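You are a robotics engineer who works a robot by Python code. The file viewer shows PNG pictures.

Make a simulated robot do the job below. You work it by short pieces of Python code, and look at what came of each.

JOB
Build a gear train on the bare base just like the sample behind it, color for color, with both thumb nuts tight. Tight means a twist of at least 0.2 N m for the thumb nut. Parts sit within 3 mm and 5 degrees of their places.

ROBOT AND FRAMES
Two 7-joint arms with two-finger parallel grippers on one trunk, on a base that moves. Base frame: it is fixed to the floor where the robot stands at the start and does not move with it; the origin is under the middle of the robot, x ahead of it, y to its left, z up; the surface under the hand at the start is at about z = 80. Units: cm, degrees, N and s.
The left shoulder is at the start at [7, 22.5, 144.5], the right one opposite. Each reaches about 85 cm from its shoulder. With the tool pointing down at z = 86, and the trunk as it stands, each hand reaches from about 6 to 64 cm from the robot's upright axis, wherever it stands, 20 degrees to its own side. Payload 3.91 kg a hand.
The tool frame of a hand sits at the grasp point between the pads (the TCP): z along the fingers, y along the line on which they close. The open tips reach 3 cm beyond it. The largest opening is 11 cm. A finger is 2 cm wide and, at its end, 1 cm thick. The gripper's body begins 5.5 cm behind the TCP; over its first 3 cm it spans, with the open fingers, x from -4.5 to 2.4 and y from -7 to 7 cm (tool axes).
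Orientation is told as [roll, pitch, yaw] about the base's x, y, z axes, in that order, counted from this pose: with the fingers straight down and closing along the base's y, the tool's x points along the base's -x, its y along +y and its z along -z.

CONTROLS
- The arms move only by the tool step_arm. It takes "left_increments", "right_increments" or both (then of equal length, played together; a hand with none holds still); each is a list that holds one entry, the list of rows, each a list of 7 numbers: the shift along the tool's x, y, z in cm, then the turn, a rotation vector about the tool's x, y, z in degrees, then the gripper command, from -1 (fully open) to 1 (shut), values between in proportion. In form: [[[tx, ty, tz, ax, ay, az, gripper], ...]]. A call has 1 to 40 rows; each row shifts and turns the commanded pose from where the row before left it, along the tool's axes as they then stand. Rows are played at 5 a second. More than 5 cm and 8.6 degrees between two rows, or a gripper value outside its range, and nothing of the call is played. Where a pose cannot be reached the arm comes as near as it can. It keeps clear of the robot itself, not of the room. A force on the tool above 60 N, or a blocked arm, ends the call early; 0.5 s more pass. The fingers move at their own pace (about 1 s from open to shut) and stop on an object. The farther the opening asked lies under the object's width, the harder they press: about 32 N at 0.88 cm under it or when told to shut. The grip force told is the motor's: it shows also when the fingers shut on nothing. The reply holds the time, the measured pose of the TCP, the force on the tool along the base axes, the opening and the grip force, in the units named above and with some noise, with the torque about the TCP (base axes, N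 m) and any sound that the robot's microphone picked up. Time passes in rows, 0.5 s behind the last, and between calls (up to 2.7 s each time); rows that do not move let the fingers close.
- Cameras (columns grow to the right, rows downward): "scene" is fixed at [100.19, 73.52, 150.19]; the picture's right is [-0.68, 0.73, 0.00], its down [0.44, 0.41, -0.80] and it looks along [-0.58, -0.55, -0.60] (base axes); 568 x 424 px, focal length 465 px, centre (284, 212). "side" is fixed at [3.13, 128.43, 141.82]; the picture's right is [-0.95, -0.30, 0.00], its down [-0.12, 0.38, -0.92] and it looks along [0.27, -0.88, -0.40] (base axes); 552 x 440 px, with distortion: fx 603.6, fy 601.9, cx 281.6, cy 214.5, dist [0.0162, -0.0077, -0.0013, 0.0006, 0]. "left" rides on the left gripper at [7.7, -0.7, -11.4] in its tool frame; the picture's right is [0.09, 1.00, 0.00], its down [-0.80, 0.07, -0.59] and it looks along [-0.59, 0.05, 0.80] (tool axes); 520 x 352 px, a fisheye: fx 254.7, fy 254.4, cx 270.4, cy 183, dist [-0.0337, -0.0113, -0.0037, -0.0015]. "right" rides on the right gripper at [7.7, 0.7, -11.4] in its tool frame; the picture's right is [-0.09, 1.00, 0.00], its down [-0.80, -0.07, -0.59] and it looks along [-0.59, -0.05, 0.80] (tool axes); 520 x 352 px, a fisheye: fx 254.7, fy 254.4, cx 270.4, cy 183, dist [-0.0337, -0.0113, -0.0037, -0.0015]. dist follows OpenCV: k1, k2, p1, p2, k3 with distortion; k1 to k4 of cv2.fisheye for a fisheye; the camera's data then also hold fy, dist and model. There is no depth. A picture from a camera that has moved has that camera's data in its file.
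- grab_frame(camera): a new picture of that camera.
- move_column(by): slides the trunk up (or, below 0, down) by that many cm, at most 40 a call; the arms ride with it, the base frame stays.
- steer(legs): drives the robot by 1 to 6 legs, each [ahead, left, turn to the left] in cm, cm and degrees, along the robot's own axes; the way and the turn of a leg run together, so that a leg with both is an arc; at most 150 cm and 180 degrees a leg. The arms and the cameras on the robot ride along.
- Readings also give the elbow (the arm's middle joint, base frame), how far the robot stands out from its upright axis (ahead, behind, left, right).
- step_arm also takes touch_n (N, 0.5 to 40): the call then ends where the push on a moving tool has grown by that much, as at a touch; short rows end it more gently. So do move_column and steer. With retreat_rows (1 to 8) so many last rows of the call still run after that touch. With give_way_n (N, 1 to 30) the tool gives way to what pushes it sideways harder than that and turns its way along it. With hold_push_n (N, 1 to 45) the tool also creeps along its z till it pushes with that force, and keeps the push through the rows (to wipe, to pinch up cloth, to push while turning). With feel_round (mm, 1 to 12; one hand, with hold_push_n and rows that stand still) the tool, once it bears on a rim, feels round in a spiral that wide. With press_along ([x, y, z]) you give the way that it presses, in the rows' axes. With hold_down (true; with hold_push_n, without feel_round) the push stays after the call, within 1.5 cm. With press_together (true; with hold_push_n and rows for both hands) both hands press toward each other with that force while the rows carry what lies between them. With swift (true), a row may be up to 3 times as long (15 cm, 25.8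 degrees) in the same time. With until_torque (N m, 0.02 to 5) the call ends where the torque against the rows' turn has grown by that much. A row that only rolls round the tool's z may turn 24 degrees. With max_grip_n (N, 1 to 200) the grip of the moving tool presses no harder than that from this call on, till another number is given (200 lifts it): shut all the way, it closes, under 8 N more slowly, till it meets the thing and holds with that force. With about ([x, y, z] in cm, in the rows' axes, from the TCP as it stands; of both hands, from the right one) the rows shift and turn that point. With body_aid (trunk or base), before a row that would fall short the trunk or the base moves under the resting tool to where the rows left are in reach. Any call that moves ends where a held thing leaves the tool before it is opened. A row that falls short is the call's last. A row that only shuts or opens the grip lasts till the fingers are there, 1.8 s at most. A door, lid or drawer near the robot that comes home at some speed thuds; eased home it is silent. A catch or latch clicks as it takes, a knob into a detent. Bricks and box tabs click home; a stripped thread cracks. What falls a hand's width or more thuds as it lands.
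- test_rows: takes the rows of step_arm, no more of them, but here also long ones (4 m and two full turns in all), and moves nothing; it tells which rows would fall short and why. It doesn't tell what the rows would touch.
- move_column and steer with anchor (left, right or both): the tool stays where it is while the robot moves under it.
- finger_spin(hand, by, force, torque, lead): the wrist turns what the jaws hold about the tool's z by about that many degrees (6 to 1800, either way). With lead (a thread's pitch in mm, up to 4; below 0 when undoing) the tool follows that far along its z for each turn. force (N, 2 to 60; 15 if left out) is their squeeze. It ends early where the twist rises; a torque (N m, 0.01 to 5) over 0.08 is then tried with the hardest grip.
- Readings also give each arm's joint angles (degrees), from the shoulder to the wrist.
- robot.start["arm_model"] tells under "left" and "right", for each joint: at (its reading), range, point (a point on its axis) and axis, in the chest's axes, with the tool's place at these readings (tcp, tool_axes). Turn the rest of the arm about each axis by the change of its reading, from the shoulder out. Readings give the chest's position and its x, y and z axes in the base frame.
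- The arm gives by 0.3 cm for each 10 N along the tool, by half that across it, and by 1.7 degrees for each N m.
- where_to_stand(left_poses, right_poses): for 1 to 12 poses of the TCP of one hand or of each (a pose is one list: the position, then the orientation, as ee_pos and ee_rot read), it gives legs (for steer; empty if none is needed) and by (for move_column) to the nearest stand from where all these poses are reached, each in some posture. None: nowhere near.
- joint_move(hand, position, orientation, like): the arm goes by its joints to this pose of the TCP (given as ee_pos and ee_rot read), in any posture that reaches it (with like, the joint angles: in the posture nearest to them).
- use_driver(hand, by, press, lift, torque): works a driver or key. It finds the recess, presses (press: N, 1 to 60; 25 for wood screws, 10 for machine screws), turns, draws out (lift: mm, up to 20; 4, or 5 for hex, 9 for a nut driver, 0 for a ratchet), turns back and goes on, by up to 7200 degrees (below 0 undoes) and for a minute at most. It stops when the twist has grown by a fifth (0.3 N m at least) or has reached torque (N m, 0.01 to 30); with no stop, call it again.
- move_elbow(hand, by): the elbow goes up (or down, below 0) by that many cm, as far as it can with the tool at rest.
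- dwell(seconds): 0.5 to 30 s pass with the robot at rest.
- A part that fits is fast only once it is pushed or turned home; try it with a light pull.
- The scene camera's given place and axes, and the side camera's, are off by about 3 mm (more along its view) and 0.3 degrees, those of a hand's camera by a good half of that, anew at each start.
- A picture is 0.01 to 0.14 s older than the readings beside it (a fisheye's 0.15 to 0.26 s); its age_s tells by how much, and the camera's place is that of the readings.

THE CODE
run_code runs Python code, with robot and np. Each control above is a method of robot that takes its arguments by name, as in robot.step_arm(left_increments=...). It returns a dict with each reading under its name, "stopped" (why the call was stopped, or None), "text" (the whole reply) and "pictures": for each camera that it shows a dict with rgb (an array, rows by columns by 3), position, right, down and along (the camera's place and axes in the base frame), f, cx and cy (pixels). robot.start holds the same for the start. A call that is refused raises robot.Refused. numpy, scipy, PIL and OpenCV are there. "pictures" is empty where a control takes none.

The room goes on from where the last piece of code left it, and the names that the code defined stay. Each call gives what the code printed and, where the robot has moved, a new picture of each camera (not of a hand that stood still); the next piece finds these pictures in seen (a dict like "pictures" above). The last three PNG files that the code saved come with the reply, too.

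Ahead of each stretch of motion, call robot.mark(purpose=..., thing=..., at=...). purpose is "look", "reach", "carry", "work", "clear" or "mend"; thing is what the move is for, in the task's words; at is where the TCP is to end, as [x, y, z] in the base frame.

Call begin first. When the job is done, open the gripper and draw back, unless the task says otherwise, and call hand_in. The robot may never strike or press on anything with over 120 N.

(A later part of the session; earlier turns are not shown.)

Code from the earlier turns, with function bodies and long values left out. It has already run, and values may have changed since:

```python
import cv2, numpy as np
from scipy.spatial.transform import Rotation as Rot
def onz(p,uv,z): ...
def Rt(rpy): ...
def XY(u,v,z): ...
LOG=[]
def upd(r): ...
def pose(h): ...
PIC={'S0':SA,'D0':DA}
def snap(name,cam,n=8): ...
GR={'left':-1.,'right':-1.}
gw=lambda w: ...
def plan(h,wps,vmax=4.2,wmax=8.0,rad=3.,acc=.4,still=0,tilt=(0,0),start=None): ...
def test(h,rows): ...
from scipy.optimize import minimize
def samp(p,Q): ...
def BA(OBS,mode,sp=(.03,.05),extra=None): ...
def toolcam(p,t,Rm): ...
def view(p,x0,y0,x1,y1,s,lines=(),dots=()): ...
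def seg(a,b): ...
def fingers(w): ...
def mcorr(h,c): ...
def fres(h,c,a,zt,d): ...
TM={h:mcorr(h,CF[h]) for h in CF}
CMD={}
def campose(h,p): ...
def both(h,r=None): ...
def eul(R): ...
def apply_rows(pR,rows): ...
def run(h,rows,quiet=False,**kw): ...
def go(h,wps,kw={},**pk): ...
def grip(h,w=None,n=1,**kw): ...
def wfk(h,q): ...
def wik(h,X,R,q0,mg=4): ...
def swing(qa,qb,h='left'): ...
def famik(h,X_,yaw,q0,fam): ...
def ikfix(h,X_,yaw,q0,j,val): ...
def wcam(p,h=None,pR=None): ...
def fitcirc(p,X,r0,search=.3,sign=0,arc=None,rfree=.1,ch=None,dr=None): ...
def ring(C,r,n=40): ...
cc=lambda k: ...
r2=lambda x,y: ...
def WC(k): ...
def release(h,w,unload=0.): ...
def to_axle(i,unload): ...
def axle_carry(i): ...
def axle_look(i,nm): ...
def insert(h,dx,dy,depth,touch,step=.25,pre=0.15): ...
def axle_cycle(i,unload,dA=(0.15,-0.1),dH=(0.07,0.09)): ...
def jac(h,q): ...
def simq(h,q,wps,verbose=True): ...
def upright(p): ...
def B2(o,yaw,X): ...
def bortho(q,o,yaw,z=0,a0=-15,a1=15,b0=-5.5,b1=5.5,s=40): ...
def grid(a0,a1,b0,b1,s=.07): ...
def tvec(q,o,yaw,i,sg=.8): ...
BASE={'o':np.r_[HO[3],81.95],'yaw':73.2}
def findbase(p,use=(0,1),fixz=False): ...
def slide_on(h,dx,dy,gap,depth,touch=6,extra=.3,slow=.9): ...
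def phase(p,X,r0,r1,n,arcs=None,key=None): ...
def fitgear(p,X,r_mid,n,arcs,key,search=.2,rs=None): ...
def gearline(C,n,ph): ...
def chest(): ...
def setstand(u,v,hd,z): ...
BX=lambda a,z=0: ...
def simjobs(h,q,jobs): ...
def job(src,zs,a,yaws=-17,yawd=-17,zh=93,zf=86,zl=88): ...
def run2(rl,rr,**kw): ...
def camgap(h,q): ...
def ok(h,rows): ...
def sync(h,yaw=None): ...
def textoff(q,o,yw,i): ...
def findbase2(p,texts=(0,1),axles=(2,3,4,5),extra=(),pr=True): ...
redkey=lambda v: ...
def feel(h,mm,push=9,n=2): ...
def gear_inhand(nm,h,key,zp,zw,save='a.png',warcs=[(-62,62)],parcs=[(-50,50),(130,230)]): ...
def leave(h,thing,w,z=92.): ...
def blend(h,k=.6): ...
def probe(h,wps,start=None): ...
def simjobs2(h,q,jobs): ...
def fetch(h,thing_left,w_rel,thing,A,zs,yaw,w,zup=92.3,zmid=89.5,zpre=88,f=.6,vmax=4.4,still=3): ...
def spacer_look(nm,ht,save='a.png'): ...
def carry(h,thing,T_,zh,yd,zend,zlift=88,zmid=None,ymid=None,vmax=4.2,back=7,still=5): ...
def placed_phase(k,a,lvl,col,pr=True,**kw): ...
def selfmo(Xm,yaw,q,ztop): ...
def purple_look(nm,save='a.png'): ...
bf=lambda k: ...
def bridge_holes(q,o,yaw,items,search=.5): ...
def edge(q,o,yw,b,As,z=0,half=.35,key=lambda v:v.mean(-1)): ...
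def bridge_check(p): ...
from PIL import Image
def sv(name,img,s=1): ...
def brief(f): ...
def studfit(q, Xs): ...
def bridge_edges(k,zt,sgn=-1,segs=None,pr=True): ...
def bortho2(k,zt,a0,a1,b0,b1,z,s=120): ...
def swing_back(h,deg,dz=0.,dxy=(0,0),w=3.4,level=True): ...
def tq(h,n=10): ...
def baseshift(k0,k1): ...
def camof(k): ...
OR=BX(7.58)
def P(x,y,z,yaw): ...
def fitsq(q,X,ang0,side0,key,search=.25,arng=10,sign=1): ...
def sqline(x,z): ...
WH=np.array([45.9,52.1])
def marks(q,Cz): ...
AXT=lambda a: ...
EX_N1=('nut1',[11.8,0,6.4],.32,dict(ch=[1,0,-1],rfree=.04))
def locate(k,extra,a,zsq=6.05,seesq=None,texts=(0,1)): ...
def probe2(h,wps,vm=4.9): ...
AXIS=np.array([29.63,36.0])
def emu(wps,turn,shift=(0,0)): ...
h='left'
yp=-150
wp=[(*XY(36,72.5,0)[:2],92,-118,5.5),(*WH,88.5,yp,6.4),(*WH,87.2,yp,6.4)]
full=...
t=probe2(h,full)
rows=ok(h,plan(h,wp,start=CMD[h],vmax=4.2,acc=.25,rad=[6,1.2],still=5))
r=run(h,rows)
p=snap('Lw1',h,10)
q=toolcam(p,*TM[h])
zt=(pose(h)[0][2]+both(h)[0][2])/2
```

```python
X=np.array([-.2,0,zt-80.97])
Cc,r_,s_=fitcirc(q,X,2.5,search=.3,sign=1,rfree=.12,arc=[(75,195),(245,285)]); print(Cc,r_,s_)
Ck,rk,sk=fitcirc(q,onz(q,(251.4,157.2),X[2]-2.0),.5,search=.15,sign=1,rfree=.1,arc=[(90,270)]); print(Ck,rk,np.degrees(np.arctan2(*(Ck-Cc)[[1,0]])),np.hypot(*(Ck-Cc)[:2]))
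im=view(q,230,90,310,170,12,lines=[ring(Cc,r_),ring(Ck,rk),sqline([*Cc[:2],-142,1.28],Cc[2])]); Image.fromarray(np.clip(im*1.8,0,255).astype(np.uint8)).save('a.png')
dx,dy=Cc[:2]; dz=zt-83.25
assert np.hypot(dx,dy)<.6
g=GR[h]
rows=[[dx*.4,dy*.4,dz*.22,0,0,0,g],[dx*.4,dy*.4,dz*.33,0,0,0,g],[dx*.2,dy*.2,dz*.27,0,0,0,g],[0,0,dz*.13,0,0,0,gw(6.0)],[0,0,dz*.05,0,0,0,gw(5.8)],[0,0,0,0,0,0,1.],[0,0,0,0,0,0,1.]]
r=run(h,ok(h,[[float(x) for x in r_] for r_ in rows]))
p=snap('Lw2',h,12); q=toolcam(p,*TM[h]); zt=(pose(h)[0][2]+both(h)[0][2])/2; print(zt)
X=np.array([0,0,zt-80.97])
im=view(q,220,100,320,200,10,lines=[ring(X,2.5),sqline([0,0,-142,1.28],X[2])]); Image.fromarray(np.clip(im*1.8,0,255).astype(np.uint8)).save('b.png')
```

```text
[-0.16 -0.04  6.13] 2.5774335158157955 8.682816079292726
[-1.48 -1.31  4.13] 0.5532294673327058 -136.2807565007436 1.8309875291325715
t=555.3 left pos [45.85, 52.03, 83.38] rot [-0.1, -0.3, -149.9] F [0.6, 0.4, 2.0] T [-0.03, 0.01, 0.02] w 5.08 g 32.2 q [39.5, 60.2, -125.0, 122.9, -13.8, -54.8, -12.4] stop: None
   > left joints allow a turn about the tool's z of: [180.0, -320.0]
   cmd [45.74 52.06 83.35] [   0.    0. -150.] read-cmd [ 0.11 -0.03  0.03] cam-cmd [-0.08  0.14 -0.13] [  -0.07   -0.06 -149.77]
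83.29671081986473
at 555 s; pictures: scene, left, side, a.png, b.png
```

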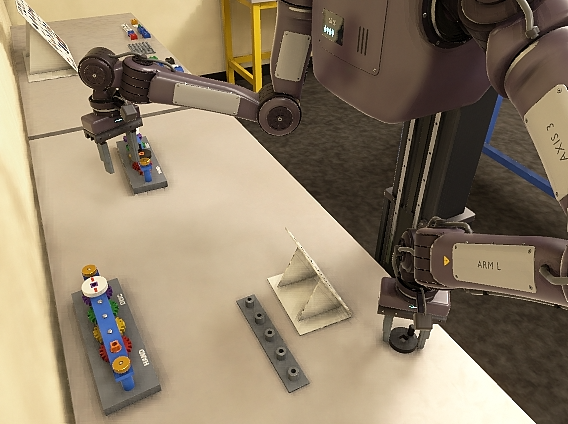

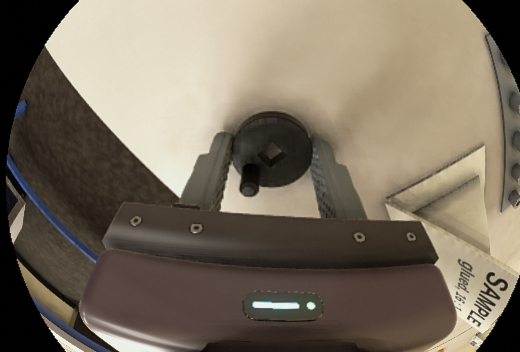

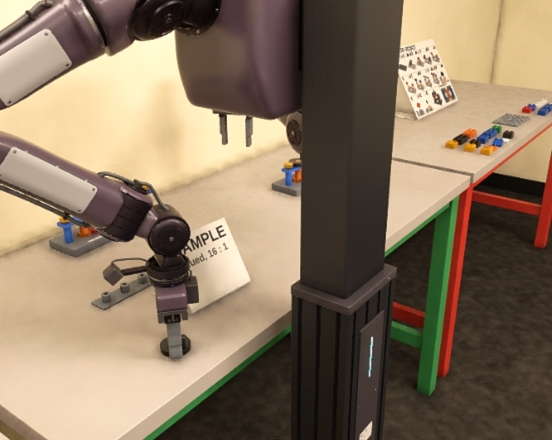

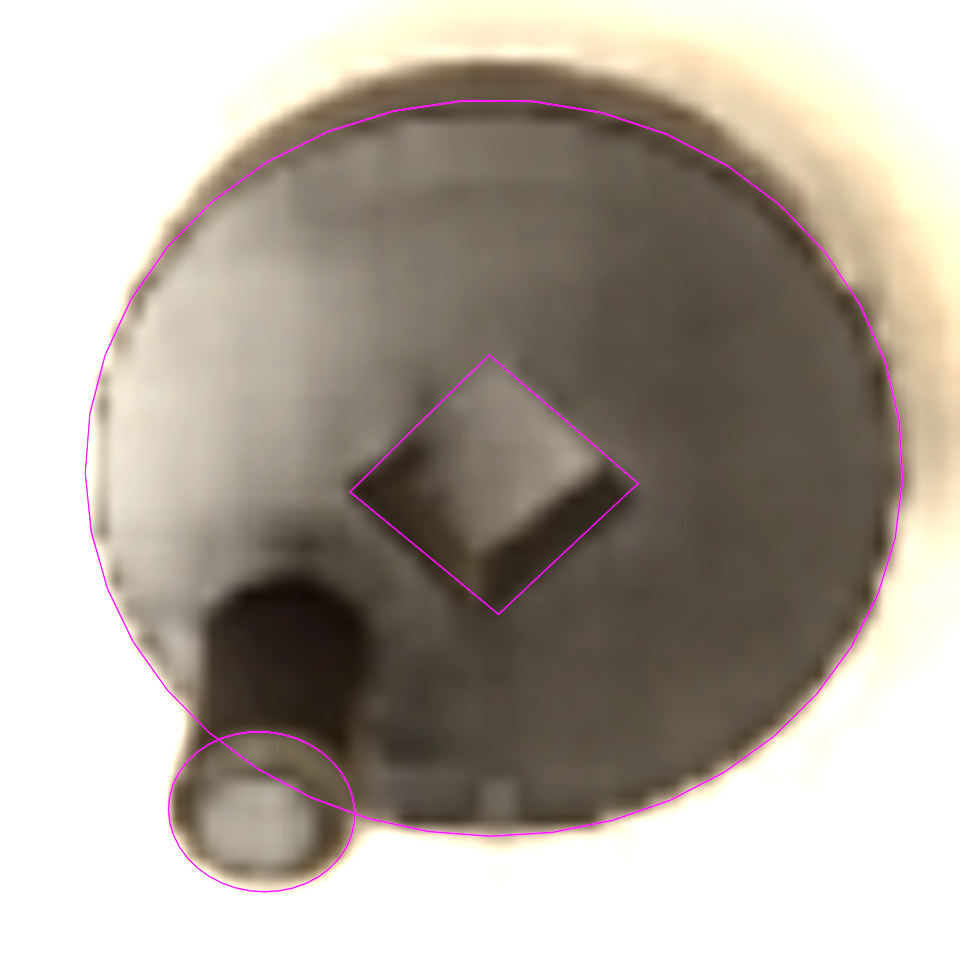

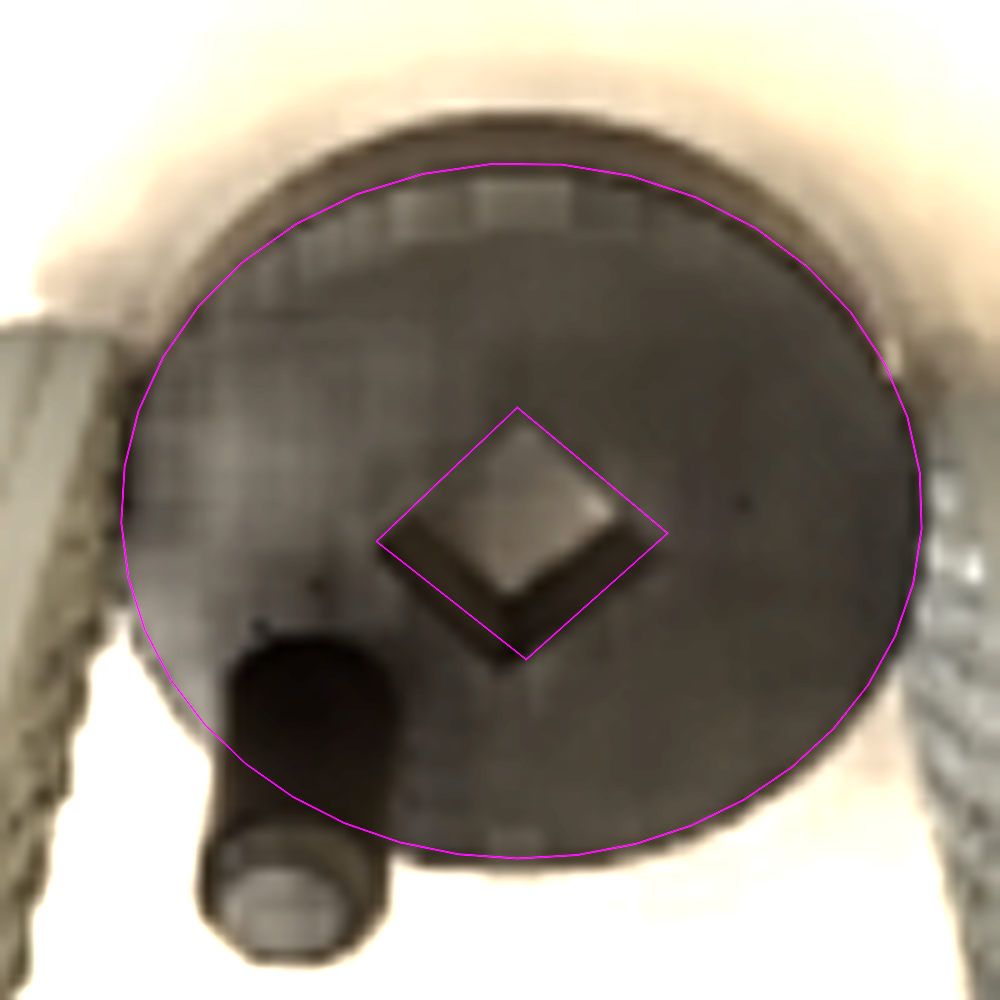

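```python
def wheelfit(q,ztop,x0=(-.08,0,-135.),thick=1.0,pr=True,near=0):
    pix=np.hypot(7.8,11.4+ztop)/q['f']; d=pix*.7; lum=np.array([.3,.59,.11]); t=np.linspace(-.36,.36,11)
    def edge_(c,a,z,side,tt):
        a=np.radians(a); n=np.array([np.cos(a),np.sin(a),0]); e=np.array([-n[1],n[0],0]); P_=np.array([*c,z])+n*side/2+np.outer(tt*side,e); return P_,n
    def L(P_): return np.log(np.maximum(samp(q,P_)@lum,0)+12)
    def parts(x):
        c=x[:2]; out=[]
        for a,tt in ((x[2],1),(x[2]-90,-1)):
            P_,n=edge_(c,a,ztop,x[3],t); out.append(np.mean(L(P_+n*d)-L(P_-n*d)))
            P_,n=edge_(c,a,ztop+x[4],x[3],t*.75-tt*.1); out.append(np.mean(L(P_-n*d)-L(P_+n*d)))
            if near:
                P_,n=edge_(c,a+180,ztop,x[3],t*.6+tt*.12*0); out.append(np.mean(L(P_-n*d)-L(P_+n*d)))
        return np.array(out)
    best=None
    for a0 in (-4,0,4):
        xx=np.r_[x0[0],x0[1],x0[2]+a0,1.28,thick]
        s=minimize(lambda x:-np.sum(np.sqrt(np.maximum(parts(x),1e-4)))+((x[3]-1.28)/.03)**2*.1+((x[4]-thick)/.1)**2*.02,xx,method='Nelder-Mead',options=dict(initial_simplex=np.vstack([xx,xx+np.diag([.04,.04,2,.02,.08])]),xatol=1e-3,fatol=1e-5))
        if pr: print(s.x,round(-s.fun,3),parts(s.x))
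        if best is None or s.fun<best.fun: best=s
    return best.x
zt2=zt-80.97
xw=wheelfit(q,zt2)
Cc,r_,s_=fitcirc(q,[-.05,0,zt2],2.58,search=.15,sign=1,rfree=.03,arc=[(115,190),(235,250)]); print('rim',Cc,r_)
Cb_,rb_,s_=fitcirc(q,[-.05,0,zt2+.97],2.58,search=.15,sign=1,rfree=.03,arc=[(-45,45)]); print('rim low',Cb_,rb_)
Ck,rk,s_=fitcirc(q,[-1.35,-1.3,zt2],.55,search=.2,sign=1,rfree=.04,arc=[(-70,80)]); print('knob base',Ck,rk,np.degrees(np.arctan2(*(Ck[:2]-xw[:2])[::-1])),np.hypot(*(Ck[:2]-xw[:2])))
im=view(q,220,100,320,200,10,lines=[ring([*xw[:2],zt2],2.6),sqline(xw,zt2),sqline(xw,zt2+xw[4]),ring(Ck,rk)]); Image.fromarray(np.clip(im*2,0,255).astype(np.uint8)).save('b.png')
q1=toolcam(PIC['Lw1'],*TM[h]); x1=wheelfit(q1,6.13,x0=(-.16,-.04,-135))
```

```text
[  -0.15   -0.04 -137.29    1.28    0.95] 2.507 [0.35 0.32 0.33 0.6 ]
[  -0.15   -0.04 -137.29    1.28    0.95] 2.507 [0.35 0.32 0.33 0.6 ]
[  -0.15   -0.04 -137.29    1.28    0.95] 2.507 [0.35 0.32 0.33 0.6 ]
rim [-0.06 -0.02  2.33] 2.5846975866448654
rim low [-0.08 -0.01  3.3 ] 2.550038072412182
knob base [-1.41 -1.26  2.33] 0.5894835908002395 -135.92666925990778 1.7536130511887122
[  -0.23   -0.07 -136.56    1.28    0.94] 2.383 [0.39 0.18 0.32 0.6 ]
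[  -0.23   -0.07 -136.56    1.28    0.94] 2.383 [0.39 0.18 0.32 0.6 ]
[  -0.23   -0.07 -136.56    1.28    0.94] 2.383 [0.39 0.18 0.32 0.6 ]
at 555 s; pictures: b.png
```

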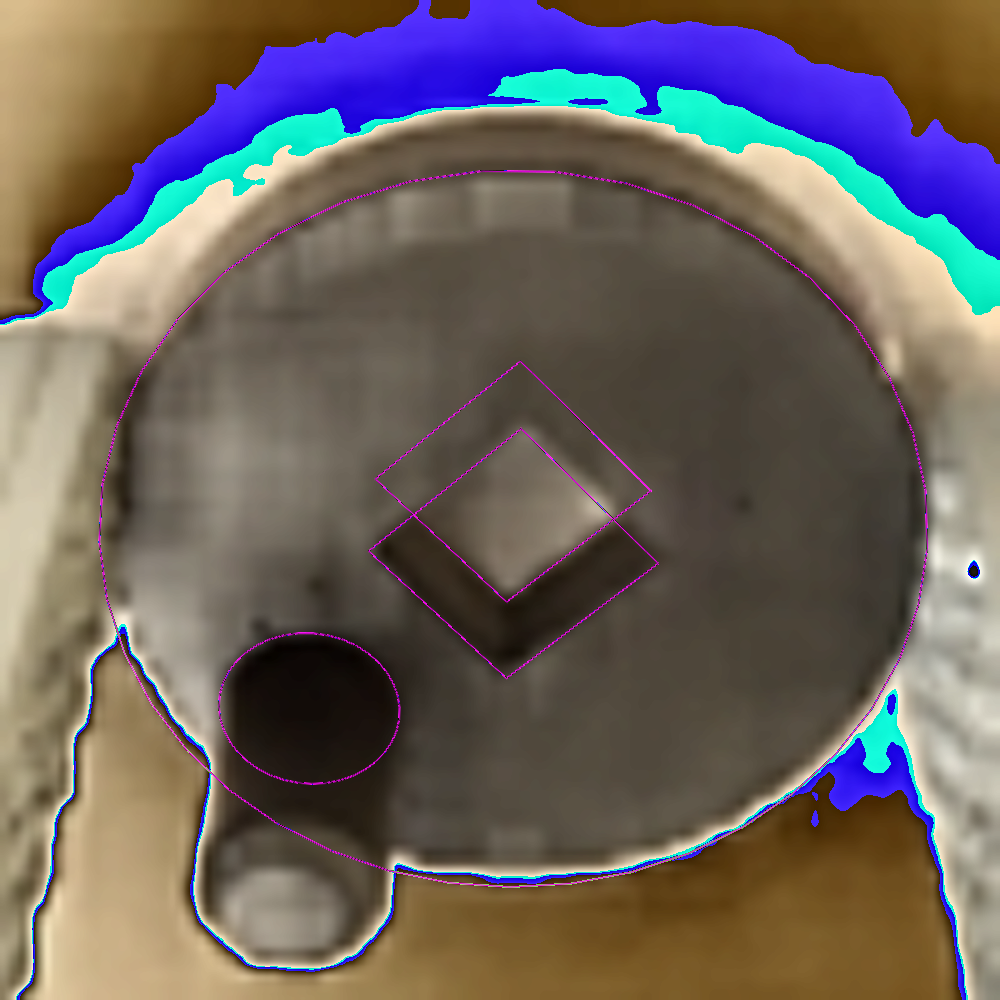

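```python
WHL=dict(off=np.array([-.10,-.03]),ang=-136.8,below=zt-80,top=zt2)
yd=253.2-180+WHL['ang']; print(yd)
blend(h,.6); G=CMD[h][0].copy()
Tt=OR[:2]-(Rt([0,0,yd])@np.r_[WHL['off'],0])[:2]
wp=[(*G[:2],86.8,-150),(*XY(40,68,0)[:2],91,-132),(*XY(62,54,0)[:2],93.3,yd-8),(*Tt,92.15,yd)]
rows=ok(h,plan(h,wp,start=CMD[h],rad=[2,6,4],vmax=4.2,acc=.25,still=6)); print(len(rows))
robot.mark(purpose='carry',thing='black hand wheel',at=[*OR[:2].tolist(),90.3])
r=run(h,rows)
p=snap('Lw3',h,12); q=toolcam(p,*TM[h])
Image.fromarray(view(q,180,30,370,220,5)).save('a.png')
```

```text
-63.60000000000002
24
t=560.8 left pos [84.03, 21.15, 92.28] rot [0.1, 0.2, -63.9] F [-0.7, 0.0, -0.2] T [0.0, -0.04, -0.01] w 5.08 g 32.3 q [72.3, 2.5, -97.8, 44.7, -71.4, -6.7, 87.9] stop: None
   > left joints allow a turn about the tool's z of: [290.0, -190.0]
   cmd [84.13 21.14 92.15] [  0.    0.  -63.6] read-cmd [-0.1   0.01  0.13] cam-cmd [-0.15 -0.12  0.06] [  0.2    0.29 -63.78]
at 561 s; pictures: scene, left, side, a.png
```

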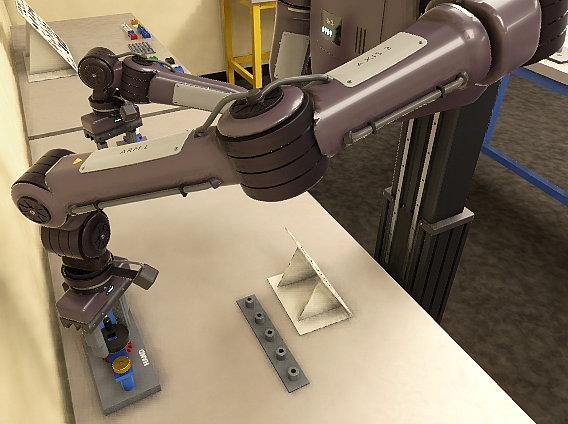

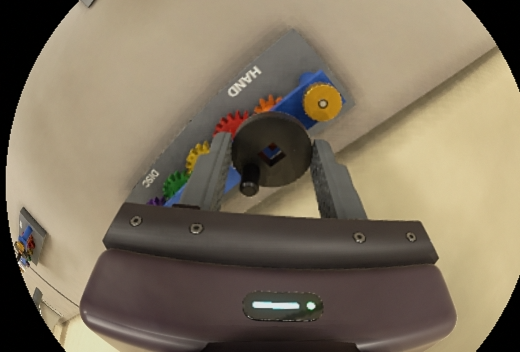

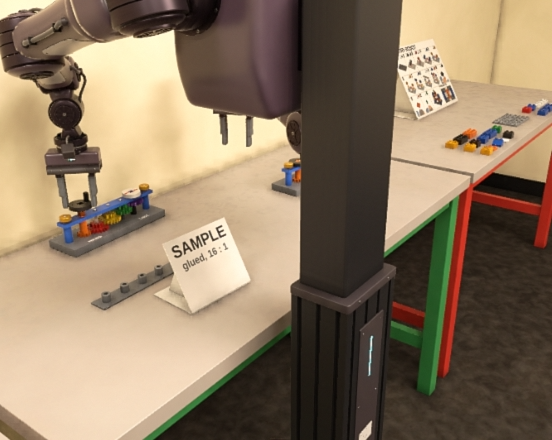

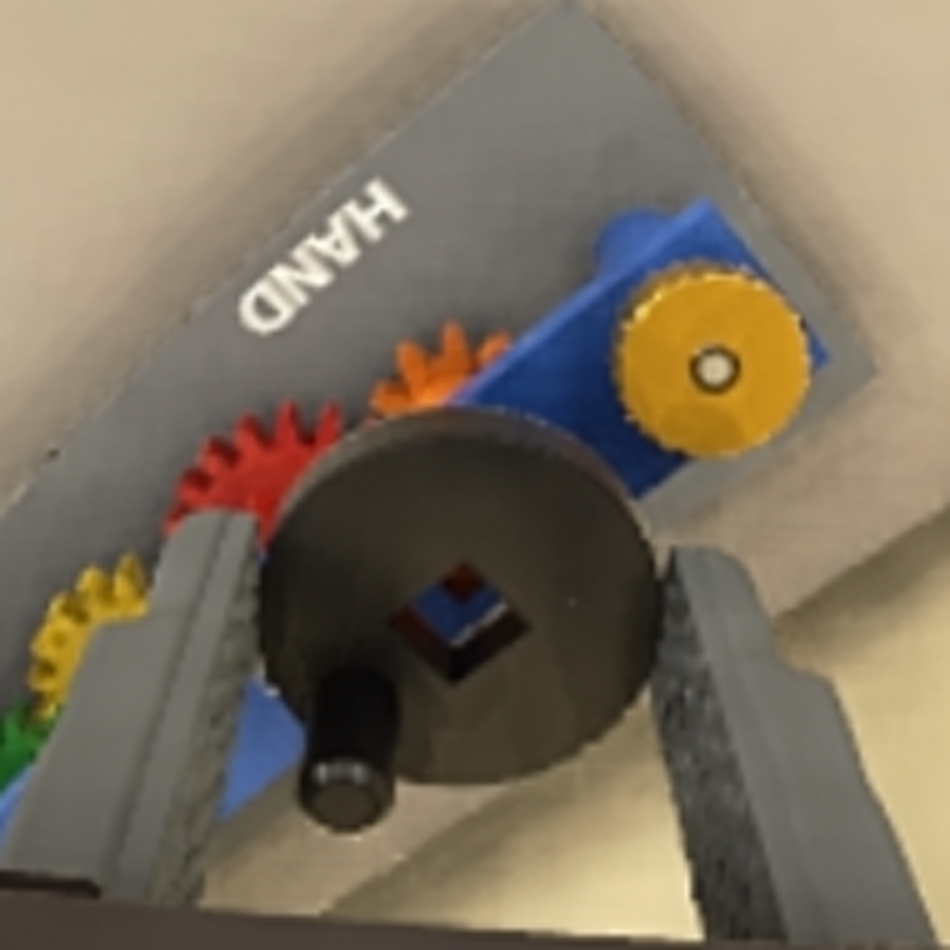

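```python
# vector nut/stud -> orange square from earlier pictures
for k,zn in (('Rm5',1.97),('Rm4',1.97)):
    pp=PIC[k]; qq=toolcam(pp,*TM['right']); z_=(pp['tcp'][2]+campose('right',pp)[0][2])/2
    Rr_=upright(pp)[1]; X0=Rr_.T@(BX(7.58,6.05)-(pp['tcp']+campose('right',pp)[0])/2); X0[2]=z_-88.02
    Co,ro,_=fitcirc(qq,X0,.41,search=.3,sign=1,rfree=.03); d=Rr_@(Co-np.array([-.02,-.03,Co[2]])); print(k,Rot.from_euler('z',-BASE['yaw'],degrees=True).apply(d),ro)
o,yw,qu,Rm=locate('Lw3',[EX_N1],7.58)
Xs=Rm.T@B2(o,yw,[7.58,0,6.05])[0]; print('square in tool',Xs,'row angle in tool',eul(Rm)[2]+180-yw)
zt=(pose(h)[0][2]+both(h)[0][2])/2
Xn=Rm.T@B2(o,yw,[11.8,0,6.38])[0]; Xn[2]=zt-88.35
Cn,rn,_=fitcirc(q,Xn,.32,search=.2,ch=[1,0,-1],rfree=.04); Cn2,rn2,_=fitcirc(q,Xn,1.25,search=.2,ch=[-1,0,1],arc=[(100,300)]); print(Xn,Cn,rn,Cn2,rn2)
ar=eul(Rm)[2]+180-BASE['yaw']; Xs2=Cn-4.22*np.array([np.cos(np.radians(ar)),np.sin(np.radians(ar)),0]); Xs2[2]=zt-88.02; print(Xs2,ar)
xw=wheelfit(q,WHL['top'],x0=(-.1,-.03,-137),pr=False); print(xw)
im=view(q,250,130,295,175,20,lines=[sqline([*Xs2[:2],ar,1.2],Xs2[2]),sqline([*WHL['off'],WHL['ang'],1.28],WHL['top'])]); Image.fromarray(np.clip(im.astype(float)*2,0,255).astype(np.uint8)).save('b.png')
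```

```text
Rm5 [-4.25 -0.01 -0.  ] 0.4061197390543847
Rm4 [-4.25 -0.19  0.  ] 0.40530815856455016
   base world [81.81 13.89 82.03] yaw 73.04 [('text0', [0.1, -0.2]), ('text1', [0.0, 0.0]), ('nut1', [-0.4, 0.3])]
square in tool [0.02 0.03 4.17] row angle in tool 43.117894401999706
[3.1  2.92 3.89] [3.11 2.96 3.89] 0.32634943426796614 [3.14 2.94 3.89] 1.262071921461685
[0.03 0.07 4.22] 43.13909400584323
[  -0.11   -0.03 -138.03    1.28    0.85]
at 561 s; pictures: b.png
```

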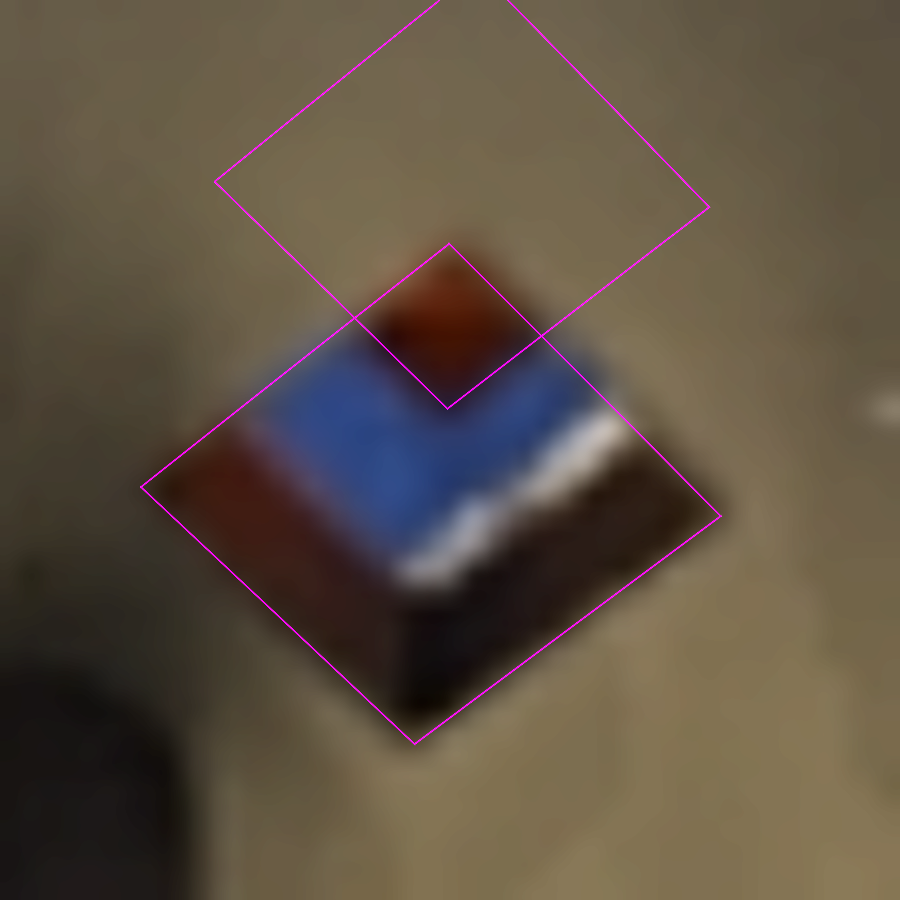

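```python
robot.mark(purpose='carry',thing='black hand wheel',at=[*OR[:2].tolist(),90.3])
g=GR[h]
rows=[[.11,.075,.25,0,0,.2,g],[0,0,.25,0,0,0,g]]+[[0,0,.15,0,0,0,g]]*12
r=run(h,ok(h,rows),touch_n=5)
zt=(pose(h)[0][2]+both(h)[0][2])/2; print('wheel bottom',zt-WHL['below'])
p=snap('Lw4',h,10); q=toolcam(p,*TM[h])
o,yw,qu,Rm=locate('Lw4',[EX_N1],7.58)
Xs=Rm.T@B2(o,yw,[7.58,0,6.05])[0]; print('square in tool',Xs,'row angle in tool',eul(Rm)[2]+180-yw)
Image.fromarray(view(q,180,30,370,220,5)).save('a.png')
```

```text
t=562.8 left pos [84.11, 21.22, 91.33] rot [0.1, 0.2, -63.9] F [0.1, -0.9, 0.3] T [0.01, -0.01, 0.0] w 5.08 g 32.3 q [71.4, 1.8, -98.2, 42.8, -70.5, -6.5, 86.8] stop: stopped in row 7 (left hand): the force on the tool changed by as much as was asked; the commanded pose now lies on the row's line, as far along as the tool got
   > left joints allow a turn about the tool's z of: [290.0, -190.0]
   > stopped in row 7 (left hand): the force on the tool changed by as much as was asked; the commanded pose now lies on the row's line, as far along as the tool got
   cmd [84.14 21.27 89.85] [  0.    0.  -63.8] read-cmd [-0.03 -0.05  1.48] cam-cmd [-0.02 -0.09  1.56] [  0.07   0.3  -63.74]
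wheel bottom 88.07575567874721
   base world [81.91 13.82 81.98] yaw 73.07 [('text0', [0.1, -0.3]), ('text1', [-0.0, 0.0]), ('nut1', [-0.3, 0.5])]
square in tool [-0.13 -0.06  3.34] row angle in tool 43.11201858864213
at 563 s; pictures: scene, left, side, a.png
```

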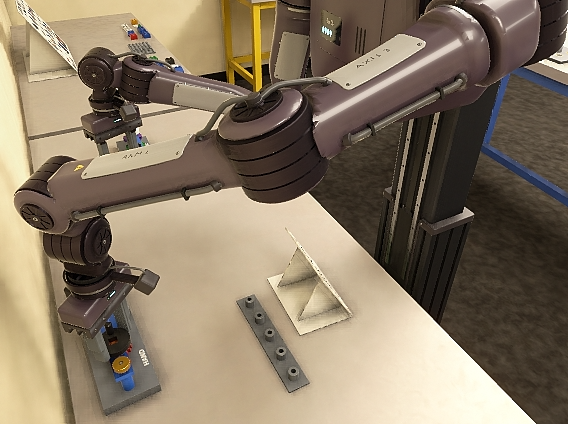

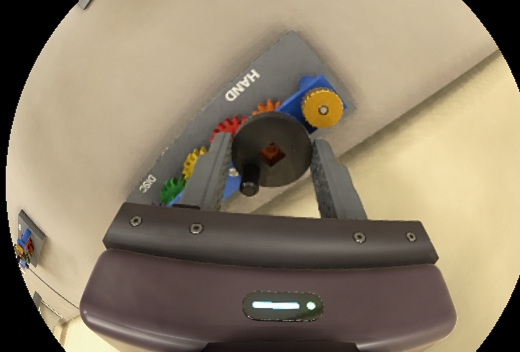

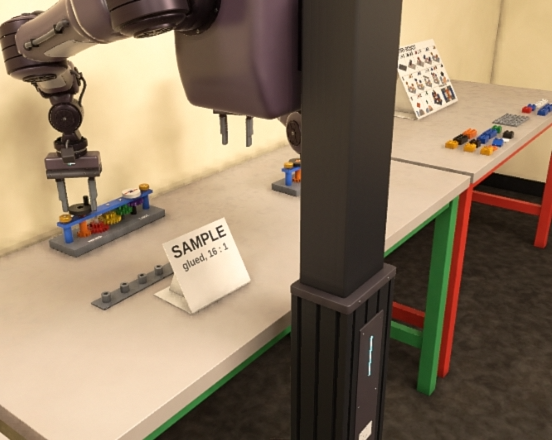

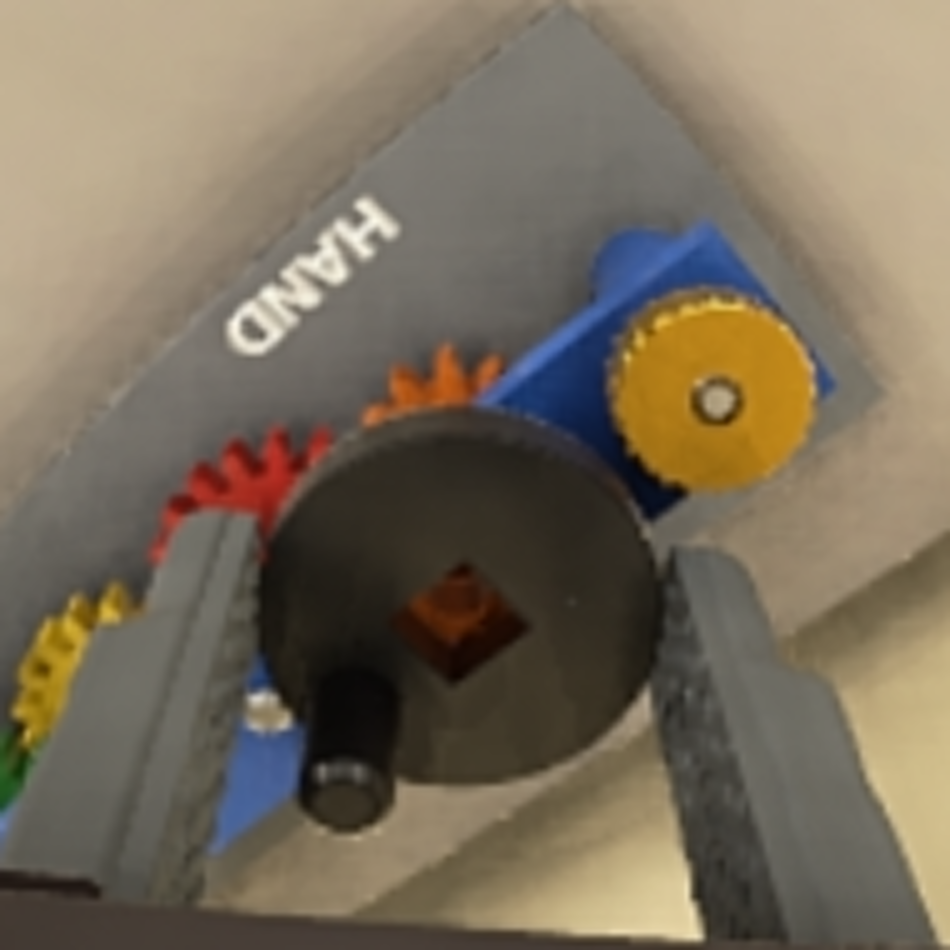

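```python
zb=WHL['top']+.97
im=view(q,252,135,292,175,22,lines=[sqline([-.105,-.03,-137.2,1.28],zb),ring([-.105,-.03,zb],.41)]); 
im0=view(q,252,135,292,175,22)
Image.fromarray(np.clip(np.hstack([im0,im]).astype(float)*2.6,0,255).astype(np.uint8)).save('b.png')
Co,ro,so=fitcirc(q,[-.12,-.05,zb],.41,search=.15,ch=[1,0,-1],rfree=.02,arc=[(100,260)]); print(Co,ro,so)
Co,ro,so=fitcirc(q,[-.12,-.05,zb],.41,search=.15,sign=1,rfree=.02,arc=[(100,260)]); print(Co,ro,so)
Xn=Rm.T@B2(o,yw,[11.8,0,6.38])[0]; Xn[2]=zb-.33
Cn,rn,_=fitcirc(q,Xn,.32,search=.2,ch=[1,0,-1],rfree=.04); Cn2,rn2,_=fitcirc(q,Xn,1.25,search=.2,ch=[-1,0,1],arc=[(100,300)]); print(Xn,Cn,rn,Cn2,rn2)
ar=eul(Rm)[2]+180-BASE['yaw']; print(Cn-4.25*np.array([np.cos(np.radians(ar)),np.sin(np.radians(ar)),0]))
```

```text
[-0.13 -0.05  3.3 ] 0.3900720589066585 3.0780576986220565
[-0.14 -0.06  3.3 ] 0.3900228666512746 2.9242928843187466
[2.95 2.82 2.97] [2.99 2.83 2.97] 0.32171027136705427 [3.05 2.8  2.97] 1.268170338544906
[-0.11 -0.08  2.97]
at 563 s; pictures: b.png
```

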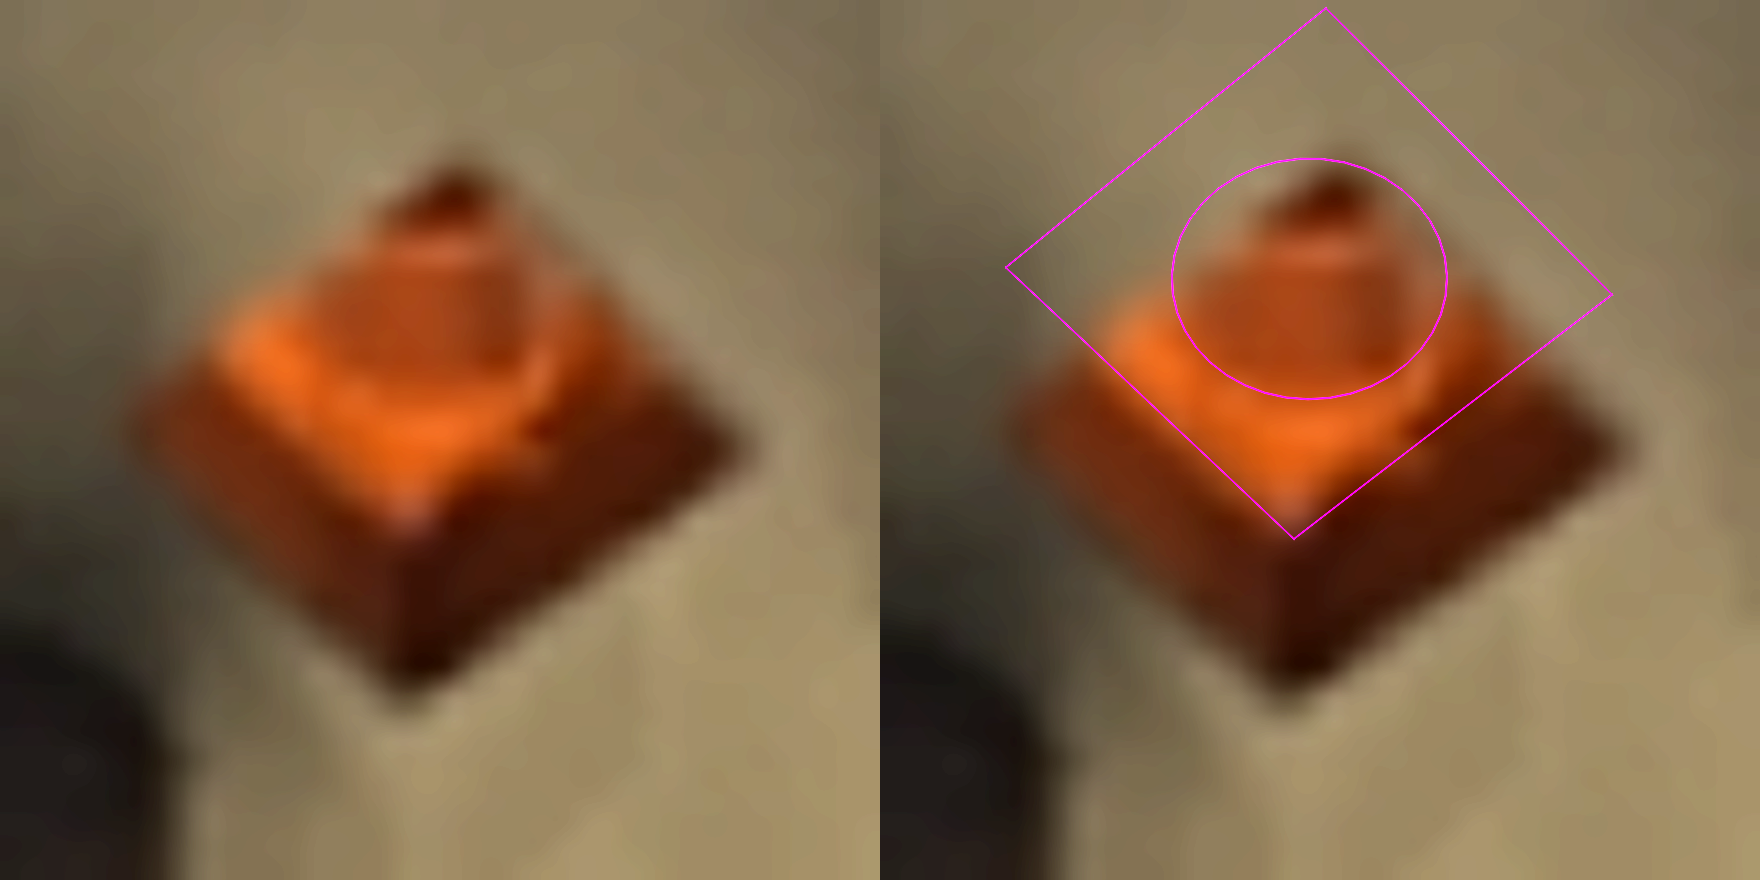

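```python
g=GR[h]
rows=[[-.04,-.05,0,0,0,0,g],[0,0,0,0,0,0,g]]+[[0,0,.12,0,0,0,g]]*12
r=run(h,ok(h,rows),touch_n=6)
zt=(pose(h)[0][2]+both(h)[0][2])/2; print('wheel bottom',zt-WHL['below'])
p=snap('Lw5',h,10); q=toolcam(p,*TM[h])
o,yw,qu,Rm=locate('Lw5',[EX_N1],7.58)
Xs=Rm.T@B2(o,yw,[7.58,0,6.05])[0]; print('square in tool',Xs,'row angle in tool',eul(Rm)[2]+180-yw)
Image.fromarray(view(q,180,30,370,220,5)).save('a.png')
```

```text
t=564.5 left pos [84.26, 21.23, 91.47] rot [0.1, 0.2, -63.9] F [-0.2, 0.4, 0.8] T [-0.02, -0.01, 0.0] w 5.08 g 32.0 q [71.4, 1.7, -98.2, 42.5, -70.5, -6.5, 86.6] stop: stopped in row 6 (left hand): the force on the tool changed by as much as was asked; the commanded pose now lies on the row's line, as far along as the tool got
   > left joints allow a turn about the tool's z of: [290.0, -190.0]
   > stopped in row 6 (left hand): the force on the tool changed by as much as was asked; the commanded pose now lies on the row's line, as far along as the tool got
   cmd [84.09 21.13 89.97] [  0.07   0.3  -63.74] read-cmd [0.17 0.1  1.5 ] cam-cmd [0.11 0.06 1.44] [  0.2    0.26 -63.71]
wheel bottom 88.14391669381094
   base world [81.92 13.8  82.03] yaw 73.07 [('text0', [0.2, -0.2]), ('text1', [0.0, -0.0]), ('nut1', [-0.4, 0.5])]
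square in tool [-0.11 -0.17  3.36] row angle in tool 43.12339787588216
at 564 s; pictures: scene, side, a.png
```

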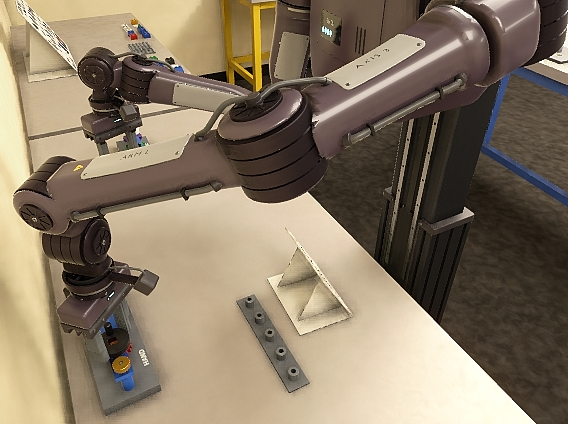

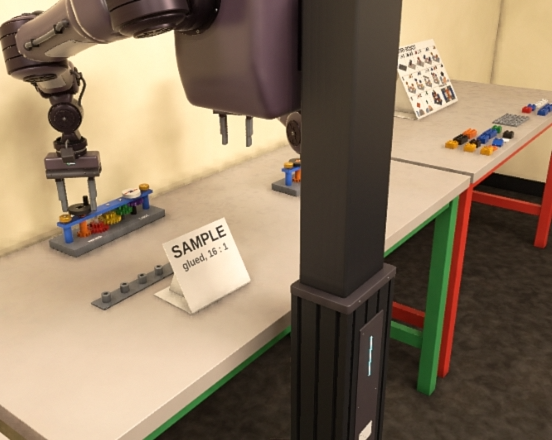

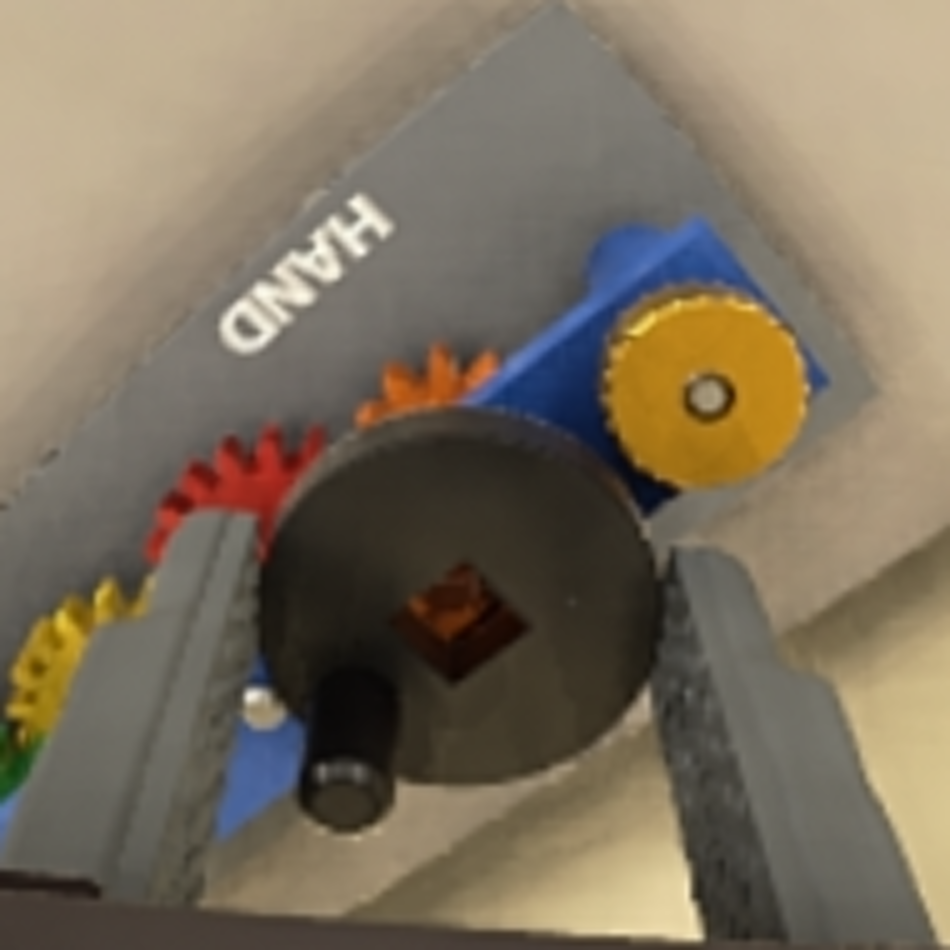

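```python
robot.mark(purpose='mend',thing='black hand wheel',at=[*OR[:2].tolist(),90.3])
g=GR[h]
r=run(h,[[-.01,-.14,0,0,0,0,g],[0,0,0,0,0,0,g]])
p=snap('Lw6',h,6); o,yw,qu,Rm=locate('Lw6',[EX_N1],7.58); print('square in tool',Rm.T@B2(o,yw,[7.58,0,6.05])[0])
r=feel(h,2,push=8)
zt=(pose(h)[0][2]+both(h)[0][2])/2; print('wheel bottom',zt-WHL['below'])
p=snap('Lw7',h,10); q=toolcam(p,*TM[h])
o,yw,qu,Rm=locate('Lw7',[EX_N1],7.58)
Xs=Rm.T@B2(o,yw,[7.58,0,6.05])[0]; print('square in tool',Xs,'row angle in tool',eul(Rm)[2]+180-yw)
Image.fromarray(view(q,180,30,370,220,5)).save('a.png')
```

```text
t=565.1 left pos [84.04, 21.27, 91.33] rot [0.1, 0.2, -63.9] F [0.1, -0.2, 0.1] T [-0.02, 0.04, 0.02] w 5.08 g 31.3 q [71.3, 2.0, -98.0, 43.3, -70.5, -6.9, 87.1] stop: None
   > left joints allow a turn about the tool's z of: [290.0, -190.0]
   cmd [84.08 21.12 91.41] [  0.2    0.26 -63.71] read-cmd [-0.04  0.15 -0.08] cam-cmd [-0.19 -0.02 -0.15] [  0.23   0.24 -63.7 ]
   base world [81.88 13.81 81.94] yaw 73.08 [('text0', [0.2, -0.3]), ('text1', [-0.1, 0.1]), ('nut1', [-0.2, 0.4])]
square in tool [-0.17  0.04  3.31]
t=570.7 left pos [84.38, 21.24, 90.38] rot [-0.5, 0.2, -63.8] F [-0.9, 0.3, 0.1] T [-0.03, 0.0, 0.0] w 5.08 g 31.7 q [70.3, 0.4, -98.1, 39.1, -69.6, -5.8, 84.5] stop: stopped in row 2 (left hand): it sank and bears again, or is held from two sides; the commanded pose is now the measured one
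   > left joints allow a turn about the tool's z of: [290.0, -190.0]
   > the left tool went since the first touch: [0.31, 0.06, -0.97]
   > stopped in row 2 (left hand): it sank and bears again, or is held from two sides; the commanded pose is now the measured one
   cmd [84.08 21.12 91.41] [  0.2    0.26 -63.71] read-cmd [ 0.3   0.12 -1.03] cam-cmd [ 0.05 -0.02 -1.16] [ -0.48   0.27 -63.86]
wheel bottom 87.02066590497199
   base world [81.83 13.79 81.94] yaw 73.09 [('text0', [0.2, -0.4]), ('text1', [-0.1, 0.1]), ('nut1', [-0.2, 0.6])]
square in tool [-0.02 -0.24  2.33] row angle in tool 43.075068462633155
at 571 s; pictures: scene, left, side, a.png
```

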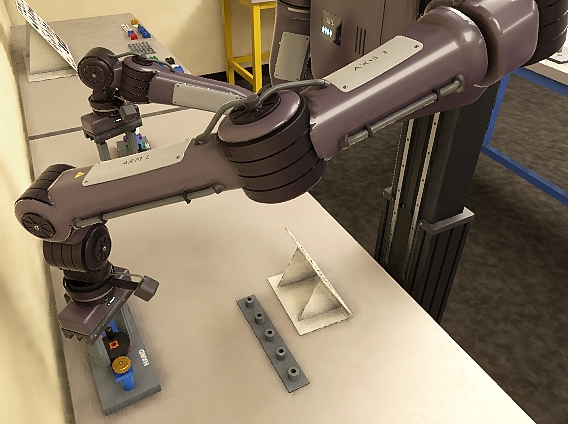

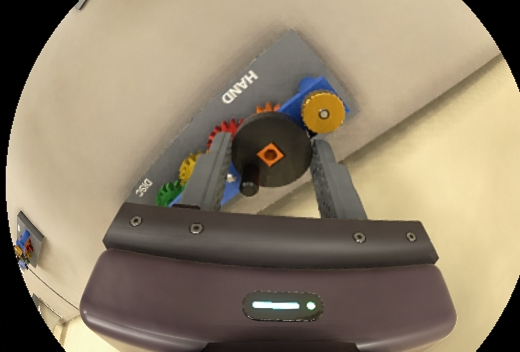

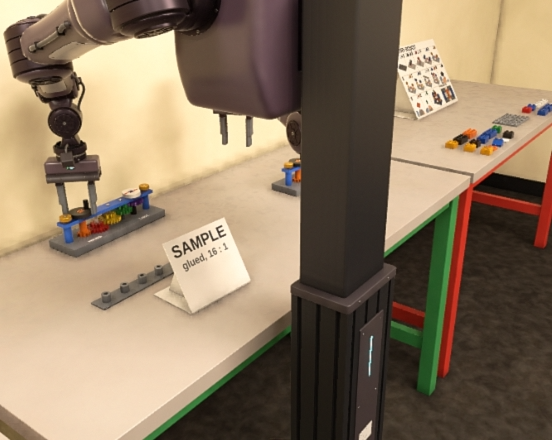

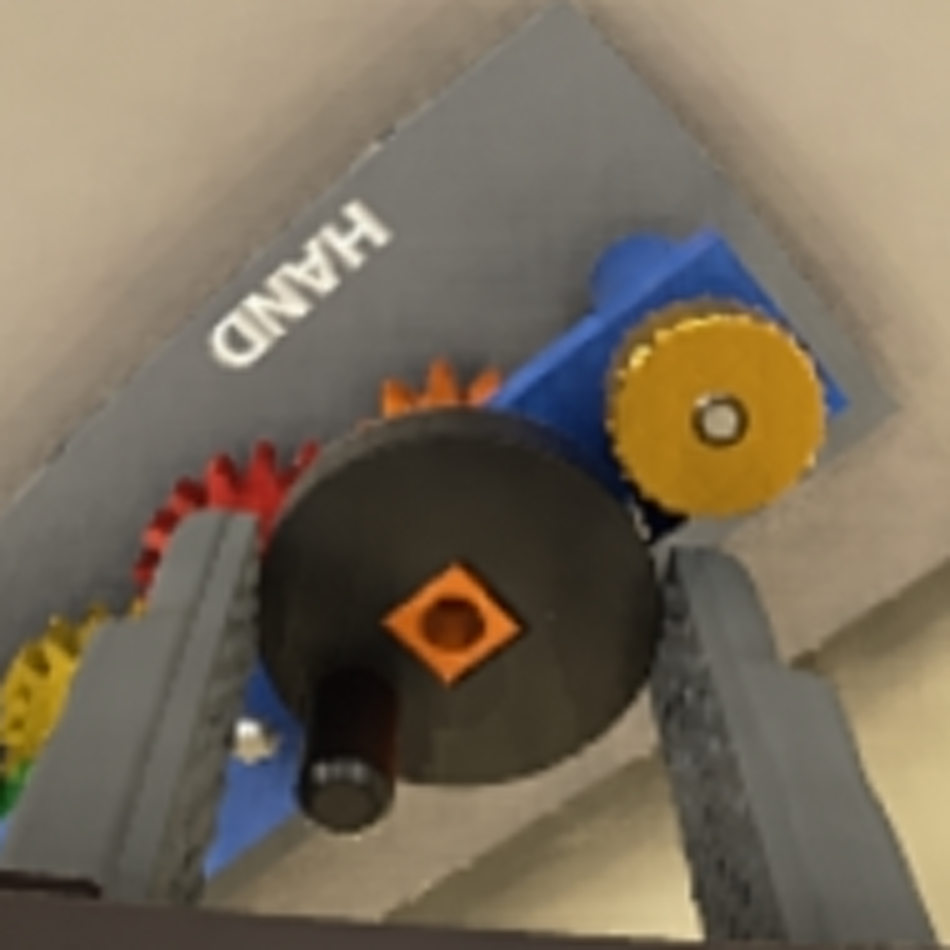

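```python
p0=CMD[h][0].copy(); y0=eul(CMD[h][1])[2]
PK=XY(57,54,100)
wp=[(*p0[:2],96.5,y0,6.2),(*PK,-35,6.2)]
ok(h,plan(h,wp,start=CMD[h],vmax=4.2,acc=.25,rad=2.5))
robot.mark(purpose='clear',thing='black hand wheel',at=PK.tolist())
release(h,6.2)
r=run(h,plan(h,wp,start=CMD[h],vmax=4.2,acc=.25,rad=2.5,still=3))
for k,c in [('S13','scene'),('D13','side'),('Lf','left'),('Rf','right')]: snap(k,c,10)
Image.fromarray(np.hstack([view(PIC['S13'],60,250,180,424,5),view(PIC['S13'],100,110,180,197,10)[:870]])).save('a.png')
Image.fromarray(np.vstack([view(PIC['D13'],40,170,180,265,7),view(PIC['D0'],255,125,395,220,7)])).save('b.png')
Image.fromarray(view(PIC['Lf'],100,100,420,260,4)).save('c.png')
```

```text
t=574.6 left pos [71.94, 31.79, 99.97] rot [0.0, -0.2, -34.9] F [0.1, 0.0, 0.2] T [0.01, -0.02, 0.02] w 6.17 g 0.0 q [84.8, 31.2, -104.6, 106.4, -74.3, -9.6, 148.9] stop: None
   > left joints allow a turn about the tool's z of: [340.0, -20.0]
   cmd [ 71.81  31.75 100.  ] [  0.   0. -35.] read-cmd [ 0.13  0.04 -0.03] cam-cmd [-0.02 -0.03 -0.2 ] [  0.03  -0.37 -34.82]
at 575 s; pictures: scene, left, side, a.png, b.png, c.png
```

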